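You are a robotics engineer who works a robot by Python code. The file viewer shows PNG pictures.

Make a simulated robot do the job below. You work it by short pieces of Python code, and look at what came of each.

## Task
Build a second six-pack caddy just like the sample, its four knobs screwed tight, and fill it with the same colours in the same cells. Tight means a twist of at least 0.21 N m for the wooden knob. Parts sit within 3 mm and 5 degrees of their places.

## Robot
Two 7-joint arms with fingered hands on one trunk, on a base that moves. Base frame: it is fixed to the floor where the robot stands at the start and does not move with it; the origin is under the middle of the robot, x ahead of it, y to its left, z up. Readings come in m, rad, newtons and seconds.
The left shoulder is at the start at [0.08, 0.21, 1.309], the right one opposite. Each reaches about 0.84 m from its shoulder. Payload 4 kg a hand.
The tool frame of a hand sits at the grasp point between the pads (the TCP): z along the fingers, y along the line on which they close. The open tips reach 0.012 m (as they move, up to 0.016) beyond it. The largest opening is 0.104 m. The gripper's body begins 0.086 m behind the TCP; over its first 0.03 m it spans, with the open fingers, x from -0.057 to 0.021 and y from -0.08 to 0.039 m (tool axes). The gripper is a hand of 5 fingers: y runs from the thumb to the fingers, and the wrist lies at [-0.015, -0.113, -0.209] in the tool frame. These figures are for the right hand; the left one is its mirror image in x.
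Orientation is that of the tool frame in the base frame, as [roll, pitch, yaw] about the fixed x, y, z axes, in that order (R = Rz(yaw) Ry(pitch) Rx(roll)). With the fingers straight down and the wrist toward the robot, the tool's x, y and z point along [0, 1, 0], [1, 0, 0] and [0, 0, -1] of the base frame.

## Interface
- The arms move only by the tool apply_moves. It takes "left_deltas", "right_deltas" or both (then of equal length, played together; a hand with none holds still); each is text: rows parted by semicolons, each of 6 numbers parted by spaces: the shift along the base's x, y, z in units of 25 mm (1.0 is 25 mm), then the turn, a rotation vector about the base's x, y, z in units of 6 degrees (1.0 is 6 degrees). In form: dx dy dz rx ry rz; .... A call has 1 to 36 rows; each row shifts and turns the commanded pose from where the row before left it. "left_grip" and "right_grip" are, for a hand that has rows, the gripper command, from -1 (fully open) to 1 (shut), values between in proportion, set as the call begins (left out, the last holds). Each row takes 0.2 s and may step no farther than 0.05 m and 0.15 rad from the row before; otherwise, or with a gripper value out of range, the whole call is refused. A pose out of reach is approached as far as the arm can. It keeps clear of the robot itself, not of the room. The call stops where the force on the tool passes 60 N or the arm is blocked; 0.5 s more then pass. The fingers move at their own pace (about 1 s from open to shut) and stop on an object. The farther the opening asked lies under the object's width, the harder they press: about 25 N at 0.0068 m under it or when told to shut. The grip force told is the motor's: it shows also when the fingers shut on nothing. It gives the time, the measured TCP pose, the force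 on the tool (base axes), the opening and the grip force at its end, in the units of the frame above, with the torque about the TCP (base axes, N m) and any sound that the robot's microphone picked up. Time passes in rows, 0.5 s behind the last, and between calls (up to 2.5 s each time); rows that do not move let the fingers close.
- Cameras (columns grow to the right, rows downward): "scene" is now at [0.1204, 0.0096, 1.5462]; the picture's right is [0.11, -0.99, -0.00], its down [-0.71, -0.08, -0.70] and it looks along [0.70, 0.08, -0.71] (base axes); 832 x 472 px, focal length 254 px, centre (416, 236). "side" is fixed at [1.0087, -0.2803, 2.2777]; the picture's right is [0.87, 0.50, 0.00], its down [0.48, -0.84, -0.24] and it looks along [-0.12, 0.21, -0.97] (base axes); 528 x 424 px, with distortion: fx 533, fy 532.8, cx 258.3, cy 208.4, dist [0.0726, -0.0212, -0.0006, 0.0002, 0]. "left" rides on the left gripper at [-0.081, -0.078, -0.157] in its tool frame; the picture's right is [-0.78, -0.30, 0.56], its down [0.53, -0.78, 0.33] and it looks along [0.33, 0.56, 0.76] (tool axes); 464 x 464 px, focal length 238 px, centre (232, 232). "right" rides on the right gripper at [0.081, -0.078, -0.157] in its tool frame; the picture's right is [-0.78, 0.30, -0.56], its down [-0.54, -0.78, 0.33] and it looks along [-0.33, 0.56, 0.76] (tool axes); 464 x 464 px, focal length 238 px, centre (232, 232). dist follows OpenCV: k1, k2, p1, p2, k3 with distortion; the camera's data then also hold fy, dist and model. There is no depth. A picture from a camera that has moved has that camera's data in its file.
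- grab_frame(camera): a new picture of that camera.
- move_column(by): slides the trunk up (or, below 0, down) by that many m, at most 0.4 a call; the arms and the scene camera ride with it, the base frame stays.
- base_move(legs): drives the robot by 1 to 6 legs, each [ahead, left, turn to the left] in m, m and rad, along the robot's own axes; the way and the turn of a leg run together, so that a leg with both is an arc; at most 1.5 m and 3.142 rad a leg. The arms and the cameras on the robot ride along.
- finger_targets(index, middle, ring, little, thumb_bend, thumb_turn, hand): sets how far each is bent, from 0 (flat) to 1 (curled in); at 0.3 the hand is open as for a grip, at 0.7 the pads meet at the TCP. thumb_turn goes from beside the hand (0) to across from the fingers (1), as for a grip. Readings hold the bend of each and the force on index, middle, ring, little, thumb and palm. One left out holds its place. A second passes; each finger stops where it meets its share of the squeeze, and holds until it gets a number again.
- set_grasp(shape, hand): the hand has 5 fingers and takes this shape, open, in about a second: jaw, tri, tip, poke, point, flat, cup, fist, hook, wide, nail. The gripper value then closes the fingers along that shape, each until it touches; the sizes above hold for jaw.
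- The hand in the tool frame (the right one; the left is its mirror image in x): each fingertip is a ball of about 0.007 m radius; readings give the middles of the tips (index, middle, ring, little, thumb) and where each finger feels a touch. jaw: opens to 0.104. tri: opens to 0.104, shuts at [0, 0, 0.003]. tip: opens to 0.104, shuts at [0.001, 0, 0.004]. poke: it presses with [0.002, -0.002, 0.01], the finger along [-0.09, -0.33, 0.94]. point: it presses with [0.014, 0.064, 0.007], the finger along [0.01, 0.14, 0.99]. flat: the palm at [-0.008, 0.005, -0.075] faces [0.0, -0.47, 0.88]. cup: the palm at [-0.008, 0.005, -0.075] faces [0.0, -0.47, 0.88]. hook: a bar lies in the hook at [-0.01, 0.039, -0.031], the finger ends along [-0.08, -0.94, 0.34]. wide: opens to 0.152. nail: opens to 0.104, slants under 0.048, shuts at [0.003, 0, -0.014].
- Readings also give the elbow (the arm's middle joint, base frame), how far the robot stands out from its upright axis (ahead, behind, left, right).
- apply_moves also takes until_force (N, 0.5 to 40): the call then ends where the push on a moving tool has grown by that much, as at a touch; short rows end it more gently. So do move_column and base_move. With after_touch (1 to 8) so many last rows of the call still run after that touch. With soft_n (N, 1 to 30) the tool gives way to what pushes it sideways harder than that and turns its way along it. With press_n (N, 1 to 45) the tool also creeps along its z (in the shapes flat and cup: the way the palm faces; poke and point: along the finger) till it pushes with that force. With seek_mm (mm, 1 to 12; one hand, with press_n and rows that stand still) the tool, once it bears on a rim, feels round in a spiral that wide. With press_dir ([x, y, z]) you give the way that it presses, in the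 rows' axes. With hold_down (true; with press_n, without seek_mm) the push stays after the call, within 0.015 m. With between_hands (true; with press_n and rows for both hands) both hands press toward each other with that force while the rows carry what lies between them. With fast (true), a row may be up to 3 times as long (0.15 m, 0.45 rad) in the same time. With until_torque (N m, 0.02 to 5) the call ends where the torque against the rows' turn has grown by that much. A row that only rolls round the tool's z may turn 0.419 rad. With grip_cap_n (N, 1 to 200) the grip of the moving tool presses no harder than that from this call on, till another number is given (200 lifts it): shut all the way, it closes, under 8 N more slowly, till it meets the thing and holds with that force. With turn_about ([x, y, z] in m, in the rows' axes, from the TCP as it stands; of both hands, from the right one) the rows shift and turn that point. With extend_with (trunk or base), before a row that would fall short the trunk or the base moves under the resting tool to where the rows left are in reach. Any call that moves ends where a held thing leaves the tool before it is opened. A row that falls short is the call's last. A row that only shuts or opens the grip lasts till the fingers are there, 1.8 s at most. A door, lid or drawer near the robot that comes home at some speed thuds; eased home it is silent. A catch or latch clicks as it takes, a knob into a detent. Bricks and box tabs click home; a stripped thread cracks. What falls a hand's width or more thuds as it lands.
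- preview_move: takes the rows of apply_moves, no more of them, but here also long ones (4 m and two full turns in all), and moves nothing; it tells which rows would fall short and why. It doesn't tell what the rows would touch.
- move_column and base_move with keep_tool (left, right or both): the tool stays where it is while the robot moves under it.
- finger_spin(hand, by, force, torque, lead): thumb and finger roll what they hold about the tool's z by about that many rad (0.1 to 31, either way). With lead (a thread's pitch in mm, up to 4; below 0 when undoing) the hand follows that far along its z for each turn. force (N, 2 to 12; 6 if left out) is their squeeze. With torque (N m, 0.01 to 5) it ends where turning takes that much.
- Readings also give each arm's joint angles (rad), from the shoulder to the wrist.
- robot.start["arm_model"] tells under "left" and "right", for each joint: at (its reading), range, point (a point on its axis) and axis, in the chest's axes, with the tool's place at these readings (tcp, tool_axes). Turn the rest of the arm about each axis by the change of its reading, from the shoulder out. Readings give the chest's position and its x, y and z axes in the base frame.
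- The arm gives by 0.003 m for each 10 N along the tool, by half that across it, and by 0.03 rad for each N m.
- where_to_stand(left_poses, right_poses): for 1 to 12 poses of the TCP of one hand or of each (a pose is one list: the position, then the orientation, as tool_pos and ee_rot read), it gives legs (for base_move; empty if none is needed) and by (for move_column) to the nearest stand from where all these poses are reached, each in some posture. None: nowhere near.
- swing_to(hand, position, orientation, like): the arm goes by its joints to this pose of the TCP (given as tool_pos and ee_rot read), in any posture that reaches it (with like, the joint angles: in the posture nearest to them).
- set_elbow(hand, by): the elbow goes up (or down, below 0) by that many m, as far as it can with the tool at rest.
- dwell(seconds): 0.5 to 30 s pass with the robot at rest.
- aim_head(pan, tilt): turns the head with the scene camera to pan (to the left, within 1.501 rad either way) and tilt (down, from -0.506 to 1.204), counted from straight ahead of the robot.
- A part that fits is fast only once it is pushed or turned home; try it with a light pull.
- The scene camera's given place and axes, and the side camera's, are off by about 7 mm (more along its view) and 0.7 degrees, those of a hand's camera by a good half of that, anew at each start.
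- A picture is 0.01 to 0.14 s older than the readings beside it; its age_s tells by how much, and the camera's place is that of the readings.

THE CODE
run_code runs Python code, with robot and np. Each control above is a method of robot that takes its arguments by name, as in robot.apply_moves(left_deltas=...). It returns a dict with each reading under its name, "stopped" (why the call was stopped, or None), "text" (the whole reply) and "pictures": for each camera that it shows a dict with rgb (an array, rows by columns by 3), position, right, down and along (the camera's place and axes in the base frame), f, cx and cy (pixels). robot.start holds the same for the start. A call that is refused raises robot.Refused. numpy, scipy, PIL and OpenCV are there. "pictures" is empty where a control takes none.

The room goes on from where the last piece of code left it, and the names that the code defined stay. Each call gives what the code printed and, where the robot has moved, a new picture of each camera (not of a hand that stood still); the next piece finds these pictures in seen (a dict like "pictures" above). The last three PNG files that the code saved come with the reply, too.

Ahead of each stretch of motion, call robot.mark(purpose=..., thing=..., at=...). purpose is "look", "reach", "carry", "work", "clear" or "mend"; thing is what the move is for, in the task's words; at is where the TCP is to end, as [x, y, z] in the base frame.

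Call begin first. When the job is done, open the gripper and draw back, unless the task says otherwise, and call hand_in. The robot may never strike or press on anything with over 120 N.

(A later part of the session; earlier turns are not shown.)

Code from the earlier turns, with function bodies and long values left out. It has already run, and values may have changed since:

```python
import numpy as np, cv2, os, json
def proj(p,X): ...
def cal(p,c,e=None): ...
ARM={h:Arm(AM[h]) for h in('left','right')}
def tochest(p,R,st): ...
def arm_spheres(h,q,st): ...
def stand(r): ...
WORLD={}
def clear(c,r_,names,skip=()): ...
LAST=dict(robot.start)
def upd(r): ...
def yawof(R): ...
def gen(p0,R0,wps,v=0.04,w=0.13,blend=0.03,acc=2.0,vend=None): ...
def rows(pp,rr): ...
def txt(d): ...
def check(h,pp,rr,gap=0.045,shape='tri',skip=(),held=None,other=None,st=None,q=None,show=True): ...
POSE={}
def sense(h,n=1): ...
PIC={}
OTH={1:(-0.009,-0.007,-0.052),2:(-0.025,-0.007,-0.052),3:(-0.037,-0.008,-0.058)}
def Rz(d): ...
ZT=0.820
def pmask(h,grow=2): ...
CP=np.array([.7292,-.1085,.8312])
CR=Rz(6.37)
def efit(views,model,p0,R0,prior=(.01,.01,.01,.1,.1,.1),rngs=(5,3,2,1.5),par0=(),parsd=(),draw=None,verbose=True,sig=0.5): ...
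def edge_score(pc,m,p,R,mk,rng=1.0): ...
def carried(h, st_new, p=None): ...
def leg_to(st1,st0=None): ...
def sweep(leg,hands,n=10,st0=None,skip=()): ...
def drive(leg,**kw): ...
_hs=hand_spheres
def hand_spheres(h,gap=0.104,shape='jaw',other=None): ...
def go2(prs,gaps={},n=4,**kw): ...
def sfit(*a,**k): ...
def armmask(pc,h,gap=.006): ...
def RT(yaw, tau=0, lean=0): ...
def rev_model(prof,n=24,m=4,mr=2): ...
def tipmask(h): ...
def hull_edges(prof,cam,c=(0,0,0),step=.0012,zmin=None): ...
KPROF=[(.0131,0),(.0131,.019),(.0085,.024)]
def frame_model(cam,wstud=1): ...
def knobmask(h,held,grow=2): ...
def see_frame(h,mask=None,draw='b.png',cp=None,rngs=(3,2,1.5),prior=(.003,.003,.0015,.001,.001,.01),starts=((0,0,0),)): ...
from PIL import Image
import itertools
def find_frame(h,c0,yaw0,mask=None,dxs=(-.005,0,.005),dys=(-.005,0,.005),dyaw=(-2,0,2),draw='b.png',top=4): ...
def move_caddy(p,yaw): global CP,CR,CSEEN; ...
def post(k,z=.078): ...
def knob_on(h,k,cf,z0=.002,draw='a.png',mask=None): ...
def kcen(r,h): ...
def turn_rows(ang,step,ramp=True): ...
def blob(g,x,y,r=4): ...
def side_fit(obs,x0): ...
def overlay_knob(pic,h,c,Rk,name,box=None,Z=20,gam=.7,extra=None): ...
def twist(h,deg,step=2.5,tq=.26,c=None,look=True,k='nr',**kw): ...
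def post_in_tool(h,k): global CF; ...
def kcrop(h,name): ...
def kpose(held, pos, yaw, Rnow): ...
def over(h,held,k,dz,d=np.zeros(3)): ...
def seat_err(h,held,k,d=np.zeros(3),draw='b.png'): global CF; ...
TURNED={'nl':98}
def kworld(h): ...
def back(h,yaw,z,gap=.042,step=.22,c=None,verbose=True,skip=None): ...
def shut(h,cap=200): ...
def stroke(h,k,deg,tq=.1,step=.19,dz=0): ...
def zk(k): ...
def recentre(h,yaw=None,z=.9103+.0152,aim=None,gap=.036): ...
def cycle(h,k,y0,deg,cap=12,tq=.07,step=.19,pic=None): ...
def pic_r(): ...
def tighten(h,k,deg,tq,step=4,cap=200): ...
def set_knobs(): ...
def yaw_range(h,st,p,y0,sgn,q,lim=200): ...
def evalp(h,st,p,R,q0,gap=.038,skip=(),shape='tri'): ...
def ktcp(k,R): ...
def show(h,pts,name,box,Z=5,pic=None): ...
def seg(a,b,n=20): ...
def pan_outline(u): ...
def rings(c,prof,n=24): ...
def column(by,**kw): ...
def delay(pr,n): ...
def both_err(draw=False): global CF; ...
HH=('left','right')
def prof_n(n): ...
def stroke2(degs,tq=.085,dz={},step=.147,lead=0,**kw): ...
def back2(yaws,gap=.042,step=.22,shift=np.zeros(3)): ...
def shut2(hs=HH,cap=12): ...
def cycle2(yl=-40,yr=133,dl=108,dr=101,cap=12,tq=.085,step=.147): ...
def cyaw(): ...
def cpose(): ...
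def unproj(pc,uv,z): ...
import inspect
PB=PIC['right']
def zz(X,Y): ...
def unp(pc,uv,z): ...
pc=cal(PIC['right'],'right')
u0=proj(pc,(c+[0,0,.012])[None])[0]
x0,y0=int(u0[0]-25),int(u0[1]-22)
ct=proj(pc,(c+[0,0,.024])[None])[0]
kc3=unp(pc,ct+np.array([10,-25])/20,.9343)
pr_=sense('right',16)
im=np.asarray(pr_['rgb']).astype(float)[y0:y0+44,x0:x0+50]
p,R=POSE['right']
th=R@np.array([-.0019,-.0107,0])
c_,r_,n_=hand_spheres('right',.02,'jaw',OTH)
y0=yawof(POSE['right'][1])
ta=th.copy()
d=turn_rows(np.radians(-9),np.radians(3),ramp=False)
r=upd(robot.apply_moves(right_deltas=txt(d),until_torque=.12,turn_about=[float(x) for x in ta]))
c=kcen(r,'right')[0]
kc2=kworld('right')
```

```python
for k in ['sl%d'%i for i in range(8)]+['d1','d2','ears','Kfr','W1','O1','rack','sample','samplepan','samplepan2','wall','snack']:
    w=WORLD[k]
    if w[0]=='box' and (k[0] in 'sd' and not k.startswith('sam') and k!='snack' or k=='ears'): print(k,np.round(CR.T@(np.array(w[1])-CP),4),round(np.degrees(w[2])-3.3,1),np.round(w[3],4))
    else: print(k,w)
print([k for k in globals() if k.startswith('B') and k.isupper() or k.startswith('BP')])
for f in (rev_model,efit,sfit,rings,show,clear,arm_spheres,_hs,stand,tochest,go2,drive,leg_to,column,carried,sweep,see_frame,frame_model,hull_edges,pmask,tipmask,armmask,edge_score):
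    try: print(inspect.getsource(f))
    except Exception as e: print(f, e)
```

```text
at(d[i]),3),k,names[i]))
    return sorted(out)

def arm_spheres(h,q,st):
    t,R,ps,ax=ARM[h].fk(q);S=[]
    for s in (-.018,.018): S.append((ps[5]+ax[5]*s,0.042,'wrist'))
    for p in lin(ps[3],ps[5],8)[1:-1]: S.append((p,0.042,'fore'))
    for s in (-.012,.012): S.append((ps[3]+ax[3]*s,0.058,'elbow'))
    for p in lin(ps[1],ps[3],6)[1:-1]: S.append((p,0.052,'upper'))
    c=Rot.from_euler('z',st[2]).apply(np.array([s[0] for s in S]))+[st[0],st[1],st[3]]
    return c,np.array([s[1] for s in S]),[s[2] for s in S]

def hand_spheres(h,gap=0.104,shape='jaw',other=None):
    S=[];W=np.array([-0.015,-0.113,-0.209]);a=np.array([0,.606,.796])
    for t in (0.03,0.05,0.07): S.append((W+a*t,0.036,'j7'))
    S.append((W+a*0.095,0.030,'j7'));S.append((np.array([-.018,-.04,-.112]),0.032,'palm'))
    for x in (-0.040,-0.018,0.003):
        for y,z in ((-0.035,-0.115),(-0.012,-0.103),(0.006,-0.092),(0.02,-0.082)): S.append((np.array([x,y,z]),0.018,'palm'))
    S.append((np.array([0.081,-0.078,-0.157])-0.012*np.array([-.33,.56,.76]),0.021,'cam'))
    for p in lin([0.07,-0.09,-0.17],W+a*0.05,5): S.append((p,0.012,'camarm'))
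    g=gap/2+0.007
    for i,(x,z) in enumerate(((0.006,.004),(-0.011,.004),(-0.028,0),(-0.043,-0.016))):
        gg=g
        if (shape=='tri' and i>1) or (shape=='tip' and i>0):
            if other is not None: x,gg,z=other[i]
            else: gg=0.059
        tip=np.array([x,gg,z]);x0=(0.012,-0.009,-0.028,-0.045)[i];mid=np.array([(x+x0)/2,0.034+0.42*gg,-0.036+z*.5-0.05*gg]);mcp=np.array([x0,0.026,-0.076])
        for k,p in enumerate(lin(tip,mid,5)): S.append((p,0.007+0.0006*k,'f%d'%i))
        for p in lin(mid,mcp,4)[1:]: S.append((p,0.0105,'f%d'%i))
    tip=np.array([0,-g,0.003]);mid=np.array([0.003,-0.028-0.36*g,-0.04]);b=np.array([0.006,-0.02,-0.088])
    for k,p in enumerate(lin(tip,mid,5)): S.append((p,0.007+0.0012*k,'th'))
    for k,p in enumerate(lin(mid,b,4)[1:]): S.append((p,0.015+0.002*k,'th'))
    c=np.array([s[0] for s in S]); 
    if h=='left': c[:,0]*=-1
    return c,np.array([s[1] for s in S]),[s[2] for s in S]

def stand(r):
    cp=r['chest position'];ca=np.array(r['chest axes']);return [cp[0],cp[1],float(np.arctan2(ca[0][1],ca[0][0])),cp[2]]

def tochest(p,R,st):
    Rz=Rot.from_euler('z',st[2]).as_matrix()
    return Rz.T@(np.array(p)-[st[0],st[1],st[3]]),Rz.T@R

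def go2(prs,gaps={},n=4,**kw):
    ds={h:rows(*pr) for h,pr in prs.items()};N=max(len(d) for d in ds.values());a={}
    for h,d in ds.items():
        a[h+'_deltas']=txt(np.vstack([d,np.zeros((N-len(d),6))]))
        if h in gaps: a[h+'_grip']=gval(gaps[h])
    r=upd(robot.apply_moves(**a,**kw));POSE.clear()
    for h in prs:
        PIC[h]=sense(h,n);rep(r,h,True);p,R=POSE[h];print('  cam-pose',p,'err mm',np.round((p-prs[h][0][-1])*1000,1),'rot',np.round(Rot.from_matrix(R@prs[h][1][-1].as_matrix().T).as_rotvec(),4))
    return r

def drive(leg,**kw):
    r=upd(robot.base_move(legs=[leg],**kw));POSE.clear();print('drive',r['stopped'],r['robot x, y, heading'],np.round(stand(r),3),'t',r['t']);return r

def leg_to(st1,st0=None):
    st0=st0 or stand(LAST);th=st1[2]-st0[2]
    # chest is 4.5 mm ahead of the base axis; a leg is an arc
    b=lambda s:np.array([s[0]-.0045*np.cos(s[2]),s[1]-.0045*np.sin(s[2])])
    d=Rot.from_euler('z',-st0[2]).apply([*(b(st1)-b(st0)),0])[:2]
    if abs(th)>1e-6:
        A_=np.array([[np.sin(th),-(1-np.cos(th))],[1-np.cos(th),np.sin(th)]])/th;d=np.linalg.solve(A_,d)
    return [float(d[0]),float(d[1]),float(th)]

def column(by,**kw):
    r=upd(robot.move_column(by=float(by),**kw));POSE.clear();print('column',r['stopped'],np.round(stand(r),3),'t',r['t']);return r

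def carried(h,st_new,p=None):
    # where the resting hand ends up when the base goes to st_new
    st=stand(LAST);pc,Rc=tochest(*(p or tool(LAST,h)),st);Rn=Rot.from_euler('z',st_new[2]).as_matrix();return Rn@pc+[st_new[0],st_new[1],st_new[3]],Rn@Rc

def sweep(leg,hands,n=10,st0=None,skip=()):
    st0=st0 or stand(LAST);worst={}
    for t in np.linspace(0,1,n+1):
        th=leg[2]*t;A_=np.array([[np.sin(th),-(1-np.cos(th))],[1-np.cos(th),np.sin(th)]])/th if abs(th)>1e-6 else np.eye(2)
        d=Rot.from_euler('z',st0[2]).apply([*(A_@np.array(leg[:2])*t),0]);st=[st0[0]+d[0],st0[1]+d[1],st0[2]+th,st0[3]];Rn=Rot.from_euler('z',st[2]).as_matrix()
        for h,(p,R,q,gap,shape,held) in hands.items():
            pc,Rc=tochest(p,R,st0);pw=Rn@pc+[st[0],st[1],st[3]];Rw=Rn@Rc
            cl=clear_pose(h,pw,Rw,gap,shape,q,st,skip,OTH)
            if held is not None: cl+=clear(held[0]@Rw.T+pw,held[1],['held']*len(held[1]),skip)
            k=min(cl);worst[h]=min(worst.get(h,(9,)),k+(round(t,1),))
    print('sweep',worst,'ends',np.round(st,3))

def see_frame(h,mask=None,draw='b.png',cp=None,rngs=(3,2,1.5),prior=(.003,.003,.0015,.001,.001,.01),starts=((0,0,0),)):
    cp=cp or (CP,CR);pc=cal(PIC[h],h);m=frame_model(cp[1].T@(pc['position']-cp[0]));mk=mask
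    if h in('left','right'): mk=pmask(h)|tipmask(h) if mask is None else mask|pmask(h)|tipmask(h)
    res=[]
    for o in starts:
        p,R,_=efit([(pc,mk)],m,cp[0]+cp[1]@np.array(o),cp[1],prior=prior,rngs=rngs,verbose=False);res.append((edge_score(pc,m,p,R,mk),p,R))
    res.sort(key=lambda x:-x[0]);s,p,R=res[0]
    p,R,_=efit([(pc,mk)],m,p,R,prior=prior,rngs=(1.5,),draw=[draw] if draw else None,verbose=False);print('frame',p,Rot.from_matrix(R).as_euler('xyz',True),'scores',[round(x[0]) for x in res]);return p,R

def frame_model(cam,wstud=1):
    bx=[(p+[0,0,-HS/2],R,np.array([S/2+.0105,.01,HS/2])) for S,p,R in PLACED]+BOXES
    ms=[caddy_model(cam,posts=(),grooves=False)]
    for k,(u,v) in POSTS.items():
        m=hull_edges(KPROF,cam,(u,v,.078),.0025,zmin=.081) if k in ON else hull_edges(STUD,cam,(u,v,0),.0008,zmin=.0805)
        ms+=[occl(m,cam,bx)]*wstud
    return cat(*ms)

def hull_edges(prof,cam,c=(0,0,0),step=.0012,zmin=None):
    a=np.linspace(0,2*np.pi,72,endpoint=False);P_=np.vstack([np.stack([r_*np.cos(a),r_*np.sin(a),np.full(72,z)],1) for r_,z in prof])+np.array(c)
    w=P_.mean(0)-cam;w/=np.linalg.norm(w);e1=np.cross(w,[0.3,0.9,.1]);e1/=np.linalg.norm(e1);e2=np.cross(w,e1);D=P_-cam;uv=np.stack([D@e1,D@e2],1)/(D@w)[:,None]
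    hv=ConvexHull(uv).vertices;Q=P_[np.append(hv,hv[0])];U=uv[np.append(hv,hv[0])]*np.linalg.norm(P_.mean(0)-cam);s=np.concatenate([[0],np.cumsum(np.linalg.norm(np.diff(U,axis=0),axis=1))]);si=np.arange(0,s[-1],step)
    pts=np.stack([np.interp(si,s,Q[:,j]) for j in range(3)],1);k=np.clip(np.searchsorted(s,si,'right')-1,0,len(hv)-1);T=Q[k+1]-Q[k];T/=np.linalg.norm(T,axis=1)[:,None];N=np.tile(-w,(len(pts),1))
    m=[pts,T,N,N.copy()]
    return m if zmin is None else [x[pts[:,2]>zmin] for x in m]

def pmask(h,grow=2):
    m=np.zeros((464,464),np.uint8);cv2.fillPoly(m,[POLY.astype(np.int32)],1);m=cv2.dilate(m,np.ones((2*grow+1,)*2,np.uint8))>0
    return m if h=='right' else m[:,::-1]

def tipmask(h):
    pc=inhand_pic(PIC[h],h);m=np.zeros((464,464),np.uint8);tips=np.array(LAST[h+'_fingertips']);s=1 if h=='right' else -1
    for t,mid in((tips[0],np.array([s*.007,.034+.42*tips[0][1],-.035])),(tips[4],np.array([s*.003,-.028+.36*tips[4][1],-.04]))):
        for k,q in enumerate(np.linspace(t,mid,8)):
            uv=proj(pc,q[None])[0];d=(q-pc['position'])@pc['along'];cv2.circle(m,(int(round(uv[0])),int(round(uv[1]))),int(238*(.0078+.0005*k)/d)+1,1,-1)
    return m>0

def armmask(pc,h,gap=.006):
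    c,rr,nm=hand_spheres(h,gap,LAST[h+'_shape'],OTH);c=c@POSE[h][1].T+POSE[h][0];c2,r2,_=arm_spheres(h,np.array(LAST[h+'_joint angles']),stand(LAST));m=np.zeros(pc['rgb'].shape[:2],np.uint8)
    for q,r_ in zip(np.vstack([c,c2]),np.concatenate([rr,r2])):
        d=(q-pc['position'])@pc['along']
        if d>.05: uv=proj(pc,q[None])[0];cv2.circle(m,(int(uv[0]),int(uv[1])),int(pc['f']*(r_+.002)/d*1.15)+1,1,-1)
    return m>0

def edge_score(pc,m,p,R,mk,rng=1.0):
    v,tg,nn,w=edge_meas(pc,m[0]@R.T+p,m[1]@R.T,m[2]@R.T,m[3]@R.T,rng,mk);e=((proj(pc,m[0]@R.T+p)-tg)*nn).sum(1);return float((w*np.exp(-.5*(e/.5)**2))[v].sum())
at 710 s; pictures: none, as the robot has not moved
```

```python
for k in ['sl%d'%i for i in range(8)]+['d1','d2','ears','Kfr','W1','O1','rack','sample','samplepan','samplepan2','wall','snack']:
    w=WORLD[k]
    if w[0]=='box' and (k[0] in 'sd' and not k.startswith('sam') and k!='snack' or k=='ears'): print(k,np.round(CR.T@(np.array(w[1])-CP),4),round(np.degrees(w[2])-3.3,1),np.round(w[3],4))
    else: print(k,w)
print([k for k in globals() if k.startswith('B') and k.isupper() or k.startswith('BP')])
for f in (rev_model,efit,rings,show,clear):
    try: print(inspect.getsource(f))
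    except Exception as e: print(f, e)
im=np.asarray(PB['rgb']).astype(float)[40:180,230:370]
Image.fromarray(np.clip(255*(im/np.percentile(im,97))**.7,0,255).astype(np.uint8)).resize((980,980),Image.BICUBIC).save('k.png')
```

```text
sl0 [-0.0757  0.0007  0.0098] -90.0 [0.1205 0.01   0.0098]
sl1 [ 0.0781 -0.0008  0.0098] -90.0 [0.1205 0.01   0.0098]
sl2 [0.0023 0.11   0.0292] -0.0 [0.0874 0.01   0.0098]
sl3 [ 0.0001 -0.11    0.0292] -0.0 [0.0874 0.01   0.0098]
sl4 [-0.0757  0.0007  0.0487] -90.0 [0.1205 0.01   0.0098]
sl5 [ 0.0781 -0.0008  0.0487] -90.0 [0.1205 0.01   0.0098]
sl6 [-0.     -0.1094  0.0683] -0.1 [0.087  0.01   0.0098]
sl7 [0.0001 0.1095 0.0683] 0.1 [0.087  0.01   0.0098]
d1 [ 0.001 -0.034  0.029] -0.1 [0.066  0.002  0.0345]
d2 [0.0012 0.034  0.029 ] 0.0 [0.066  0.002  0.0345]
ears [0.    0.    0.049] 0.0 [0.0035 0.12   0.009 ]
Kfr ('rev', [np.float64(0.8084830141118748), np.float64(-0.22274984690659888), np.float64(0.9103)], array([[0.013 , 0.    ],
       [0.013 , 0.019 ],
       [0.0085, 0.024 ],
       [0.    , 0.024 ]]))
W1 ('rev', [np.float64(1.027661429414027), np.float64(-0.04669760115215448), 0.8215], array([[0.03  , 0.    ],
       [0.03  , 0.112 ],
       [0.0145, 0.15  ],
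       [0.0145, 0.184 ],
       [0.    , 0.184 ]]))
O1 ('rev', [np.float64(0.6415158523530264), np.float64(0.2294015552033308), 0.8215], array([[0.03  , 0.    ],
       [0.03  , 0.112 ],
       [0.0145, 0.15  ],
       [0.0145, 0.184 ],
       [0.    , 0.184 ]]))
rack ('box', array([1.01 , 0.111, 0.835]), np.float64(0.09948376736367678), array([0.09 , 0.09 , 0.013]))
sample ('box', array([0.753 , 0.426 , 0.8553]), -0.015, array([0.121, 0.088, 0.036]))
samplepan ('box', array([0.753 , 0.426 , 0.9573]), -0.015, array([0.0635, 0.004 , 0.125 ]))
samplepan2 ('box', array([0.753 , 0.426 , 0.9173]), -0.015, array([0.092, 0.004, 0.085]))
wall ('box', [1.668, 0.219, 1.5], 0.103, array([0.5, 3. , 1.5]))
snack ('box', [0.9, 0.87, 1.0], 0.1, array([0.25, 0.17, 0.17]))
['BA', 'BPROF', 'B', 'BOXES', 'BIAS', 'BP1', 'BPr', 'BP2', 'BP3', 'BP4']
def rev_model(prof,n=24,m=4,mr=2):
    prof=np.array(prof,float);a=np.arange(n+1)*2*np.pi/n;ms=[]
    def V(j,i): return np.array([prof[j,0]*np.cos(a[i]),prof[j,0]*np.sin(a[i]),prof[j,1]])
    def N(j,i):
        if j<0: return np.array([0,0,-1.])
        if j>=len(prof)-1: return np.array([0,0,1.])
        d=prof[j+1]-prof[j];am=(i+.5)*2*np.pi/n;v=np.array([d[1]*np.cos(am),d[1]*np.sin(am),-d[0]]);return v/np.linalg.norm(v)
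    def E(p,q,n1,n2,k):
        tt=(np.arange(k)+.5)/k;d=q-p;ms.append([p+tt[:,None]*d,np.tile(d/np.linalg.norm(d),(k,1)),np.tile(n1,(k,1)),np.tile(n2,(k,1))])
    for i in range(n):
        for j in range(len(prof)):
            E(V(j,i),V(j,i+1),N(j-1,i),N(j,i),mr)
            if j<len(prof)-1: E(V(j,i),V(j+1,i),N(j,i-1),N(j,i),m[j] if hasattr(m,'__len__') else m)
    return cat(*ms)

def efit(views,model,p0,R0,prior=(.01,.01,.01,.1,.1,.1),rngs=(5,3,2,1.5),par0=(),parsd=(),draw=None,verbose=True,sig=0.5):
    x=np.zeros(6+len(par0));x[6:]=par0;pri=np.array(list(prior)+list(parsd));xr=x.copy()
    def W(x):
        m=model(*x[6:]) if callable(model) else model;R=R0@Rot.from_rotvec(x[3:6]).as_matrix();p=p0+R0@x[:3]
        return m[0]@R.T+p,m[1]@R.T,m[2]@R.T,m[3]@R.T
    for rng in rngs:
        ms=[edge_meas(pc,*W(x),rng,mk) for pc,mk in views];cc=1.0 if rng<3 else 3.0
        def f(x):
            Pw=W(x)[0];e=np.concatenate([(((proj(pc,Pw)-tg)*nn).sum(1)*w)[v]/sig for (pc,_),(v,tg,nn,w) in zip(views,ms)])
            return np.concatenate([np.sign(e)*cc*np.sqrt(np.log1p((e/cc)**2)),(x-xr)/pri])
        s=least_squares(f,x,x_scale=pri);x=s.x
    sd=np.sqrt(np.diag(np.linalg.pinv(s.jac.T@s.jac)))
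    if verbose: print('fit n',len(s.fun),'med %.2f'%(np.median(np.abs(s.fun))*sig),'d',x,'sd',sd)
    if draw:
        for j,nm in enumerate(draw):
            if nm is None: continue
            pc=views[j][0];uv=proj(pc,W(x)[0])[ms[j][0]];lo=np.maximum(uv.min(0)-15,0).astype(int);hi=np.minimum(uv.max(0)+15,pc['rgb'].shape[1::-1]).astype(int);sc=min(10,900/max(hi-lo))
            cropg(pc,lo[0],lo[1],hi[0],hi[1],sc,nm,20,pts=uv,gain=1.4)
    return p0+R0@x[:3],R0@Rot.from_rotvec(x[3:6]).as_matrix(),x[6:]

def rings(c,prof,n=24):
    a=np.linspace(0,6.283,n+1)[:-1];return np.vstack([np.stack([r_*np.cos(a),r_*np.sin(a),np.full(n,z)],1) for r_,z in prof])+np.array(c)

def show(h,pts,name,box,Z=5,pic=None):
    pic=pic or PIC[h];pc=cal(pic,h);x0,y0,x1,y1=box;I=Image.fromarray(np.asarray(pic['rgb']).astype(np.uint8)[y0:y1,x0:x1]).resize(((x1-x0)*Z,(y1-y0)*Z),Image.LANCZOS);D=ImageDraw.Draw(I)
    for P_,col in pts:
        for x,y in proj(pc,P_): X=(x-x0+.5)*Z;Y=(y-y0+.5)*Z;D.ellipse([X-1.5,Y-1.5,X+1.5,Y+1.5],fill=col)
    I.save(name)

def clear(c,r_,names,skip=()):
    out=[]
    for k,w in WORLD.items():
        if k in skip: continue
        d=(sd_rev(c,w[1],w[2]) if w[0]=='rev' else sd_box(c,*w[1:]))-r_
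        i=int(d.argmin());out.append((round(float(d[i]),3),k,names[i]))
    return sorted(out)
at 710 s; pictures: k.png
```

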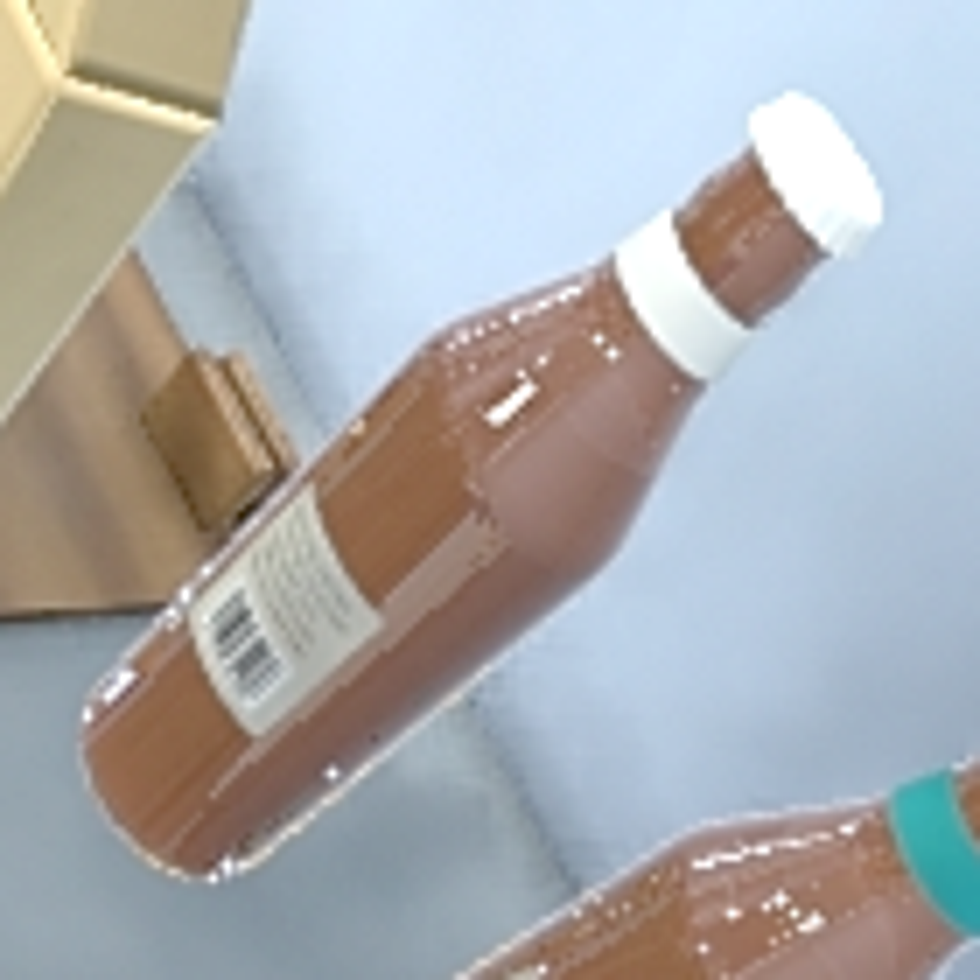

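```python
CY=3.3;GH=.168  # grip height over the bottle's foot
CELL={'NL':(-.0352,.0678),'NM':(-.0352,0),'NR':(-.0352,-.0678),'FL':(.0352,.0678),'FM':(.0352,0),'FR':(.0352,-.0678)}
def cell(k,z=0): return CP+CR@[*CELL[k],z]
def SG(h): return 1 if h=='right' else -1
def RB(h,yaw,tau): return RT(yaw,SG(h)*tau)   # tau>0 tips the wrist toward the index side
print(RB('right',93.3,33)[:,2],RB('left',-86.7,33)[:,2])
print({h:ARM[h].rng.T for h in HH})
def bpos(k): return np.array([*WORLD[k][1][:2],ZT+GH])
JOBS=[('right','T1','FL',-5),('right','T2','NR',33),('right','W1','NM',33),('right','W1','FM',-5),('left','O1','FR',-5),('left','O2','NL',33),('left','W2','FM',-5),('left','W2','NM',33)]
QN={h:np.array(LAST[h+'_joint angles']) for h in HH}
def marg(h,q): m=np.minimum(q-ARM[h].rng[:,0],ARM[h].rng[:,1]-q);m[3]=min(m[3],q[3]-.2);return m
def ikm(h,st,p,R,q0):
    q,e,ps=ARM[h].ik(*tochest(p,R,st),q0,None,n=80);m=marg(h,q);return (m.min() if e<.002 else -e*10),int(m.argmin())+1,q
for bx in (.30,.36,.42,.48):
  for cz in (1.40,1.457):
    st=[bx,-.08,.048,cz];s='x %.2f z %.2f: '%(bx,cz)
    for h,b,c,tau in JOBS:
        R=RB(h,SG(h)*90+CY,tau);m1=ikm(h,st,cell(c,GH),R,QN[h]);m2=ikm(h,st,cell(c,GH+.112),R,m1[2])
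        best=max((min(ikm(h,st,bpos(b)+[0,0,dz],RB(h,y,tau),QN[h])[0] for dz in (0,.1)),y) for y in SG(h)*np.array([0,30,60,90]))
        s+='\n    %s %s>%s lo %.2f(j%d) hi %.2f(j%d) pick %.2f@%d'%(h[0],b,c,m1[0],m1[1],m2[0],m2[1],*best)
    print(s)
```

```text
[ 0.5437  0.0314 -0.8387] [ 0.5437  0.0314 -0.8387]
{'left': array([[-1.8675, -1.1519, -2.5656,  0.0349, -2.8623, -2.0071, -3.002 ],
       [ 1.8675,  2.1642,  2.5656,  2.5656,  2.8623,  2.0071,  3.002 ]]), 'right': array([[-1.8675, -1.1519, -2.5656,  0.0349, -2.8623, -2.0071, -3.002 ],
       [ 1.8675,  2.1642,  2.5656,  2.5656,  2.8623,  2.0071,  3.002 ]])}
x 0.30 z 1.40: 
    r T1>FL lo 0.39(j6) hi 0.14(j6) pick 0.32@0
    r T2>NR lo 0.62(j4) hi 0.30(j6) pick 0.24@30
    r W1>NM lo 0.62(j4) hi 0.37(j4) pick 0.21@60
    r W1>FM lo 0.25(j6) hi 0.02(j6) pick -0.44@30
    l O1>FR lo 0.48(j6) hi 0.22(j6) pick 0.39@-30
    l O2>NL lo 0.63(j1) hi 0.41(j4) pick 0.78@0
    l W2>FM lo 0.34(j6) hi 0.07(j6) pick -3.95@0
    l W2>NM lo 0.57(j1) hi 0.53(j4) pick -3.73@-30
x 0.30 z 1.46: 
    r T1>FL lo 0.53(j6) hi 0.26(j6) pick 0.01@0
    r T2>NR lo 0.79(j4) hi 0.48(j4) pick -0.58@30
    r W1>NM lo 0.79(j4) hi 0.48(j4) pick -0.89@60
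    r W1>FM lo 0.39(j6) hi 0.11(j6) pick -1.65@30
    l O1>FR lo 0.63(j6) hi 0.34(j6) pick 0.55@-30
    l O2>NL lo 0.66(j1) hi 0.52(j4) pick 0.89@0
    l W2>FM lo 0.49(j6) hi 0.20(j6) pick -4.09@0
    l W2>NM lo 0.59(j1) hi 0.62(j1) pick -4.15@-30
x 0.36 z 1.40: 
    r T1>FL lo 0.36(j6) hi 0.09(j6) pick 0.75@0
    r T2>NR lo 0.47(j4) hi 0.19(j4) pick 0.70@30
    r W1>NM lo 0.48(j4) hi 0.19(j4) pick 0.66@60
    r W1>FM lo 0.20(j6) hi -0.02(j6) pick 0.49@0
    l O1>FR lo 0.42(j6) hi 0.14(j6) pick 0.41@-30
    l O2>NL lo 0.51(j4) hi 0.24(j4) pick 0.59@0
    l W2>FM lo 0.28(j6) hi -0.15(j6) pick -2.96@0
    l W2>NM lo 0.62(j4) hi 0.37(j4) pick -2.26@-30
x 0.36 z 1.46: 
    r T1>FL lo 0.50(j6) hi 0.22(j6) pick 0.58@0
    r T2>NR lo 0.59(j2) hi 0.32(j4) pick 0.50@30
    r W1>NM lo 0.66(j4) hi 0.32(j4) pick 0.45@60
    r W1>FM lo 0.35(j6) hi 0.06(j6) pick 0.27@0
    l O1>FR lo 0.57(j6) hi 0.27(j6) pick 0.42@-30
    l O2>NL lo 0.69(j4) hi 0.36(j4) pick 0.70@0
    l W2>FM lo 0.44(j6) hi 0.14(j6) pick -3.38@0
    l W2>NM lo 0.68(j1) hi 0.48(j4) pick -2.69@-30
x 0.42 z 1.40: 
    r T1>FL lo 0.36(j6) hi 0.06(j6) pick 0.63@0
    r T2>NR lo 0.31(j2) hi 0.03(j4) pick 0.83@30
    r W1>NM lo 0.37(j4) hi 0.04(j4) pick 0.91@60
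    r W1>FM lo 0.21(j6) hi -0.09(j6) pick 0.76@30
    l O1>FR lo 0.42(j6) hi 0.10(j6) pick 0.28@-60
    l O2>NL lo 0.41(j4) hi 0.09(j4) pick 0.46@-90
    l W2>FM lo 0.31(j6) hi -0.15(j6) pick -1.46@0
    l W2>NM lo 0.52(j4) hi 0.25(j4) pick -0.56@-30
x 0.42 z 1.46: 
    r T1>FL lo 0.51(j6) hi 0.21(j6) pick 0.79@0
    r T2>NR lo 0.34(j2) hi 0.19(j4) pick 0.84@30
    r W1>NM lo 0.50(j2) hi 0.20(j4) pick 0.78@60
    r W1>FM lo 0.36(j6) hi 0.04(j6) pick 0.67@0
    l O1>FR lo 0.58(j6) hi 0.26(j6) pick 0.27@-60
    l O2>NL lo 0.58(j2) hi 0.24(j4) pick 0.60@-90
    l W2>FM lo 0.48(j6) hi 0.13(j6) pick -1.90@0
    l W2>NM lo 0.70(j4) hi 0.37(j4) pick -0.98@-30
x 0.48 z 1.40: 
    r T1>FL lo 0.39(j6) hi 0.06(j6) pick 0.53@0
    r T2>NR lo 0.07(j2) hi -0.67(j2) pick 0.75@30
    r W1>NM lo 0.26(j2) hi -0.52(j4) pick 0.80@60
    r W1>FM lo 0.26(j6) hi -0.40(j6) pick 0.66@30
    l O1>FR lo 0.49(j6) hi 0.12(j6) pick 0.16@-90
    l O2>NL lo 0.35(j4) hi -0.10(j4) pick 0.38@-90
    l W2>FM lo 0.43(j6) hi -0.06(j6) pick -0.03@0
    l W2>NM lo 0.46(j4) hi 0.17(j4) pick 0.07@-30
x 0.48 z 1.46: 
    r T1>FL lo 0.55(j6) hi 0.23(j6) pick 0.71@0
    r T2>NR lo 0.15(j2) hi -0.05(j2) pick 0.93@30
    r W1>NM lo 0.32(j2) hi 0.13(j4) pick 0.98@60
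    r W1>FM lo 0.43(j6) hi 0.08(j6) pick 0.82@30
    l O1>FR lo 0.53(j1) hi 0.31(j6) pick 0.15@-90
    l O2>NL lo 0.41(j2) hi 0.17(j4) pick 0.37@0
    l W2>FM lo 0.56(j1) hi 0.22(j6) pick -0.22@0
    l W2>NM lo 0.64(j2) hi 0.31(j4) pick 0.11@-30
at 710 s; pictures: none, as the robot has not moved
```

```python
for h in HH:
    t,R,ps,ax=ARM[h].fk(QN[h]);print(h,np.round(ps,3).tolist())
SEED={h:[QN[h],np.array([-.5,0.,0.,1.,0,-1.,0])*1.0,np.array([0,0,0,1.,0,-.8,0])] for h in HH}
def ikb(h,st,p,R):
    return max((ikm(h,st,p,R,q) for q in SEED[h][:2]),key=lambda x:x[0])
out=[]
for bx,by,hd in itertools.product((.38,.42,.46),(-.06,0,.05,.1),(0,.15,.3)):
    st=[bx,by,hd,1.457];v=[]
    for h,b,c,tau in JOBS:
        R=RB(h,SG(h)*90+CY,tau);m1=ikm(h,st,cell(c,GH),R,QN[h]);m2=ikm(h,st,cell(c,GH+.10),R,m1[2])
        if b in('W2','T2','T1','O1'): best=max(ikm(h,st,bpos(b),RB(h,y,tau),QN[h])[0] for y in SG(h)*np.array([0,40]))
        else: best=1
        v.append((min(m1[0],m2[0]),best))
    v=np.array(v);m=v.min(1)
    out.append((round(min(m[0],m[1],m[4],m[5],max(min(m[2],m[6]),min(m[3],m[7]))),2),st[:3],np.round(v,2).T.tolist()))
for o in sorted(out,key=lambda x:-x[0])[:8]: print(o)
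```

```text
left [[0.076, 0.21, 0.07], [0.077, 0.21, 0.0], [0.068, 0.236, -0.086], [0.03, 0.303, -0.282], [0.117, 0.259, -0.282], [0.3, 0.177, -0.322], [0.294, 0.135, -0.377]]
right [[0.076, -0.21, 0.07], [0.077, -0.21, 0.0], [0.023, -0.204, -0.072], [-0.119, -0.191, -0.227], [-0.023, -0.198, -0.245], [0.166, -0.211, -0.321], [0.205, -0.194, -0.377]]
(np.float64(0.16), [0.38, -0.06, 0.15], [[0.16, 0.27, 0.25, -0.06, 0.36, 0.43, 0.22, 0.57], [0.84, 0.78, 1.0, 1.0, 0.54, 1.0, 0.18, 0.54]])
(np.float64(0.06), [0.46, -0.06, 0], [[0.21, 0.09, 0.19, 0.06, 0.36, 0.24, 0.27, 0.38], [1.06, 1.01, 1.0, 1.0, 0.07, 1.0, -0.13, 1.06]])
(np.float64(0.05), [0.42, -0.06, 0.15], [[0.17, 0.05, 0.19, -0.03, 0.35, 0.35, 0.22, 0.49], [1.02, 0.97, 1.0, 1.0, 0.38, 1.0, 0.49, 0.76]])
(np.float64(0.02), [0.38, 0, 0.15], [[0.02, 0.09, 0.27, -0.42, 0.49, 0.54, 0.34, 0.54], [0.86, 0.75, 1.0, 1.0, 0.54, 1.0, 0.44, 0.69]])
(np.float64(0.02), [0.42, 0, 0.15], [[0.03, 0.02, 0.07, -0.7, 0.47, 0.47, 0.34, 0.6], [1.04, 0.94, 1.0, 1.0, 0.38, 1.0, 0.69, 0.88]])
(np.float64(0.02), [0.46, -0.06, 0.15], [[0.2, 0.02, 0.13, 0.06, 0.36, 0.29, 0.25, 0.44], [1.04, 1.13, 1.0, 1.0, 0.24, 1.0, 0.04, 0.95]])
(np.float64(0.02), [0.46, 0.05, 0.3], [[0.03, 0.02, -8.08, 0.02, 0.49, 0.6, 0.45, 0.52], [0.98, 1.12, 1.0, 1.0, 0.42, 1.0, 0.84, 0.99]])
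(np.float64(0.02), [0.46, 0.1, 0.3], [[0.02, 0.02, 0.02, 0.03, 0.38, 0.56, 0.48, 0.44], [0.93, 1.05, 1.0, 1.0, 0.47, 1.0, 0.91, 0.97]])
at 710 s; pictures: none, as the robot has not moved
```

```python
GH=.166;TIPZ=np.array([0,0,.003])
def gpose(h,foot,yaw,tau):
    R=RB(h,yaw,tau);return np.array([foot[0],foot[1],foot[2]+GH])-R@TIPZ,R
def foot(k): return np.array([*WORLD[k][1][:2],ZT])
st=stand(LAST)
for y in (-75,-60,-45,-30,-15,0):
    p,R=gpose('left',foot('W2'),y,33);print('W2',y,evalp('left',st,p,R,QN['left'],gap=.045,skip=('W2',))[:3])
for y in (30,45,60,75,90):
    p,R=gpose('right',foot('T2'),y,-5);print('T2',y,evalp('right',st,p,R,QN['right'],gap=.045,skip=('T2',))[:3])
stB=[.37,-.08,.048,1.457]
for h,c,taus in (('left','NM',(25,28,30,33,36)),('right','NR',(25,30,33)),('right','FM',(0,-3,-5,-8))):
  for tau in taus:
    p,R=gpose(h,cell(c),SG(h)*90+CY,tau);print(h,c,tau,[evalp(h,stB,p,R,QN[h],gap=g)[2][0] for g in (.024,.045)])
print(OTH)
```

```text
W2 -75 (0.0, 0.13, [(-0.019, 'samplepan', 'cam'), (0.049, 'sb21', 'cam'), (0.052, 'sb20', 'cam')])
W2 -60 (0.0, 0.28, [(0.017, 'samplepan', 'cam'), (0.047, 'sb20', 'cam'), (0.054, 'sb10', 'cam')])
W2 -45 (0.0, 0.39, [(0.038, 'samplepan', 'wrist'), (0.059, 'sb20', 'cam'), (0.072, 'sb10', 'cam')])
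W2 -30 (0.0, 0.44, [(0.054, 'samplepan', 'wrist'), (0.086, 'O2', 'cam'), (0.088, 'samplepan2', 'th')])
W2 -15 (0.0, 0.38, [(0.075, 'O2', 'cam'), (0.082, 'samplepan', 'wrist'), (0.094, 'samplepan2', 'th')])
W2 0 (0.0, 1.12, [(0.091, 'O2', 'cam'), (0.095, 'pan5', 'elbow'), (0.099, 'sam_k10', 'th')])
T2 30 (0.0, 0.82, [(0.074, 'pan5', 'elbow'), (0.081, 'T1', 'f0'), (0.092, 'wall', 'f1')])
T2 45 (0.0, 0.66, [(0.073, 'T1', 'f0'), (0.074, 'pan5', 'elbow'), (0.088, 'wall', 'f3')])
T2 60 (0.0, 0.52, [(0.062, 'T1', 'f0'), (0.084, 'wall', 'palm'), (0.086, 'pan5', 'elbow')])
T2 75 (0.0, 0.41, [(0.053, 'T1', 'f0'), (0.083, 'wall', 'palm'), (0.109, 'pan5', 'elbow')])
T2 90 (0.0, 0.34, [(0.046, 'T1', 'f0'), (0.081, 'wall', 'wrist'), (0.139, 'pan5', 'elbow')])
left NM 25 [(0.013, 'pan5', 'f3'), (0.013, 'pan5', 'f3')]
left NM 28 [(0.015, 'pan3', 'f1'), (0.015, 'pan3', 'f1')]
left NM 30 [(0.015, 'pan3', 'f1'), (0.015, 'pan3', 'f1')]
left NM 33 [(0.015, 'pan3', 'f1'), (0.015, 'pan3', 'f1')]
left NM 36 [(0.015, 'pan3', 'f1'), (0.015, 'pan3', 'f1')]
right NR 25 [(0.013, 'pan5', 'f3'), (0.013, 'pan5', 'f3')]
right NR 30 [(0.015, 'pan3', 'f1'), (0.015, 'pan3', 'f1')]
right NR 33 [(0.015, 'pan3', 'f1'), (0.015, 'pan3', 'f1')]
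right FM 0 [(0.008, 'pan5', 'th'), (0.008, 'pan5', 'th')]
right FM -3 [(0.012, 'pan5', 'th'), (0.012, 'pan5', 'th')]
right FM -5 [(0.015, 'pan5', 'th'), (0.015, 'pan5', 'th')]
right FM -8 [(0.018, 'pan5', 'f0'), (0.019, 'pan3', 'f0')]
{1: (-0.009, -0.007, -0.052), 2: (-0.025, -0.007, -0.052), 3: (-0.037, -0.008, -0.058)}
at 710 s; pictures: none, as the robot has not moved
```

```python
TAUN=30;TAUF=-4
def start(h):
    if h not in POSE: sense(h)
    return POSE[h]
GR={};GR['right']=gpose('right',foot('T2'),50,TAUF);GR['left']=gpose('left',foot('W2'),-30,TAUN)
p,R=start('right');hv=GR['right'][0]+[0,0,.05]
prR=gen(p,R,[(p+[0,-.002,.045],RT(30),.02),(np.array([.93,-.27,1.04]),RB('right',42,TAUF)),(hv,GR['right'][1])],v=.04,blend=.03)
p,R=start('left');hv=GR['left'][0]-GR['left'][1][:,2]*.05
prL=gen(p,R,[(p+[0,0,.05],R,.02),(np.array([.88,.08,1.08]),RB('left',-70,8)),(np.array([.96,.27,1.08]),RB('left',-38,24)),(hv,GR['left'][1])],v=.045,w=.14,blend=.04)
check('right',*prR,gap=.045,shape='jaw',skip=('Kfr','Pfr','sl6'));check('left',*prL,gap=.045,other=OTH,skip=('Kfl','Pfl','sl7'))
def pv(prs):
    ds={h:rows(*pr) for h,pr in prs.items()};N=max(len(d) for d in ds.values())
    r=robot.preview_move(**{h+'_deltas':txt(np.vstack([d,np.zeros((N-len(d),6))])) for h,d in ds.items()});print(N,r['text'][:600])
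pv({'left':prL,'right':prR})
```

```text
rows 12 ikerr 0.000 marg 0.46 q_end [ 0.05  0.46  0.32  1.28  0.47 -1.52 -1.13] [(0.018, 'pan5', 'cam', 1), (0.022, 'T2', 'f1', 11), (0.032, 'pan1', 'th', 1), (0.032, 'sl5', 'f0', 1)]
rows 15 ikerr 0.000 marg 0.44 q_end [-1.43 -0.29  1.89  1.59  0.66 -0.96 -1.3 ] [(0.027, 'W2', 'f0', 15), (0.031, 'sl5', 'f1', 1), (0.047, 'pan2', 'f0', 1), (0.047, 'pan3', 'f0', 1)]
15 every row is in reach
left fingertips at the last pose, as now bent (base frame): [[0.985, 0.356, 1.025], [0.992, 0.37, 1.034], [0.964, 0.363, 1.102], [0.966, 0.37, 1.113], [0.958, 0.38, 1.031]]
right fingertips at the last pose, as now bent (base frame): [[1.068, -0.256, 1.036], [1.085, -0.261, 1.034], [1.091, -0.28, 1.037], [1.106, -0.289, 1.048], [1.057, -0.283, 1.036]]
at 710 s; pictures: scene, side
```

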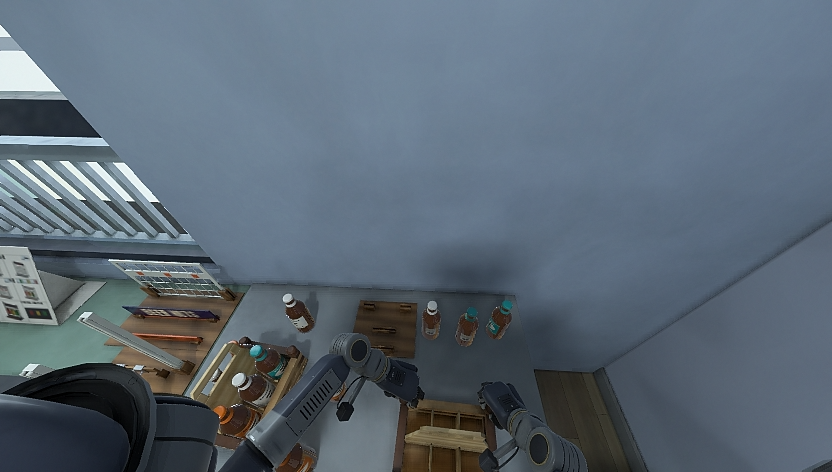

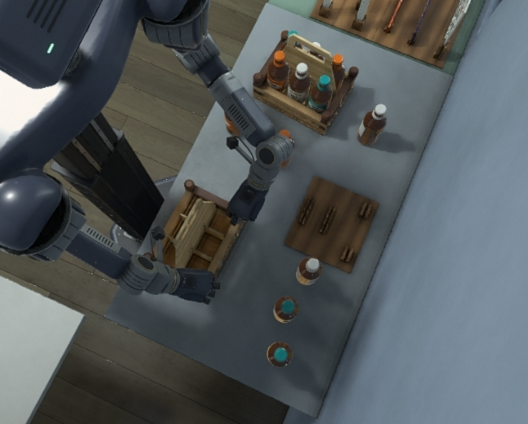

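```python
robot.mark(purpose='reach',thing='teal bottle and white bottle',at=[float(x) for x in GR['right'][0]])
r=go2({'left':delay(prL,1),'right':delay(prR,1)},gaps={'left':.048,'right':.048},until_force=20) if False else go2({'left':delay(prL,1),'right':delay(prR,1)},gaps={'left':.048,'right':.048})
for h in HH: Image.fromarray(np.asarray(PIC[h]['rgb']).astype(np.uint8)).resize((928,928),Image.BICUBIC).save(h[0]+'.png')
print(r['left_elbow'],r['right_elbow'],stand(r))
```

```text
t 716.0 stop None left [0.9734 0.3707 1.0313] yaw -29.85 z [ 0.245   0.4323 -0.8678] F [-0.1, 0.8, 1.1] T [0.0, 0.02, 0.02] gap 0.0478 gf 0.0
  q [-1.419, -0.321, 1.871, 1.59, 0.675, -0.956, -1.279] elbow [0.5625, 0.2162, 1.1701] chest [0.5323, -0.0788, 1.4557] ff [0.1, 0.1, 0.0, 0.0, 0.1, 0.0] tips [[-0.0093, 0.0306, 0.0038], [0.0094, 0.032, 0.0039], [0.0247, -0.007, -0.056], [0.0369, -0.0082, -0.0623], [0.0, -0.0323, 0.0025]]
  cam-pose [0.9738 0.3699 1.0318] err mm [ 3.3  1.4 -0.1] rot [-0.0031  0.005  -0.0009]
t 716.0 stop None right [ 1.0653 -0.2706  1.0387] yaw 49.39 z [-0.046   0.0415 -0.9981] F [0.6, 0.4, 0.0] T [0.01, -0.01, -0.01] gap 0.048 gf 0.2
  q [0.059, 0.45, 0.316, 1.307, 0.48, -1.52, -1.126] elbow [0.7331, -0.2815, 1.1788] chest [0.5323, -0.0788, 1.4557] ff [0.1, 0.0, 0.0, 0.0, 0.1, 0.0] tips [[0.0063, 0.0311, 0.0044], [-0.0112, 0.0306, 0.0038], [-0.0262, 0.0318, 0.0003], [-0.0425, 0.0332, -0.0121], [-0.0006, -0.0326, 0.0027]]
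  cam-pose [ 1.0646 -0.2697  1.0382] err mm [ 1.7 -2.6 -0.8] rot [-0.0021 -0.0061 -0.0102]
[0.5625, 0.2162, 1.1701] [0.7331, -0.2815, 1.1788] [0.5323, -0.0788, 0.04781616248407234, 1.4557]
at 716 s; pictures: scene, right, left, side, l.png, r.png
```

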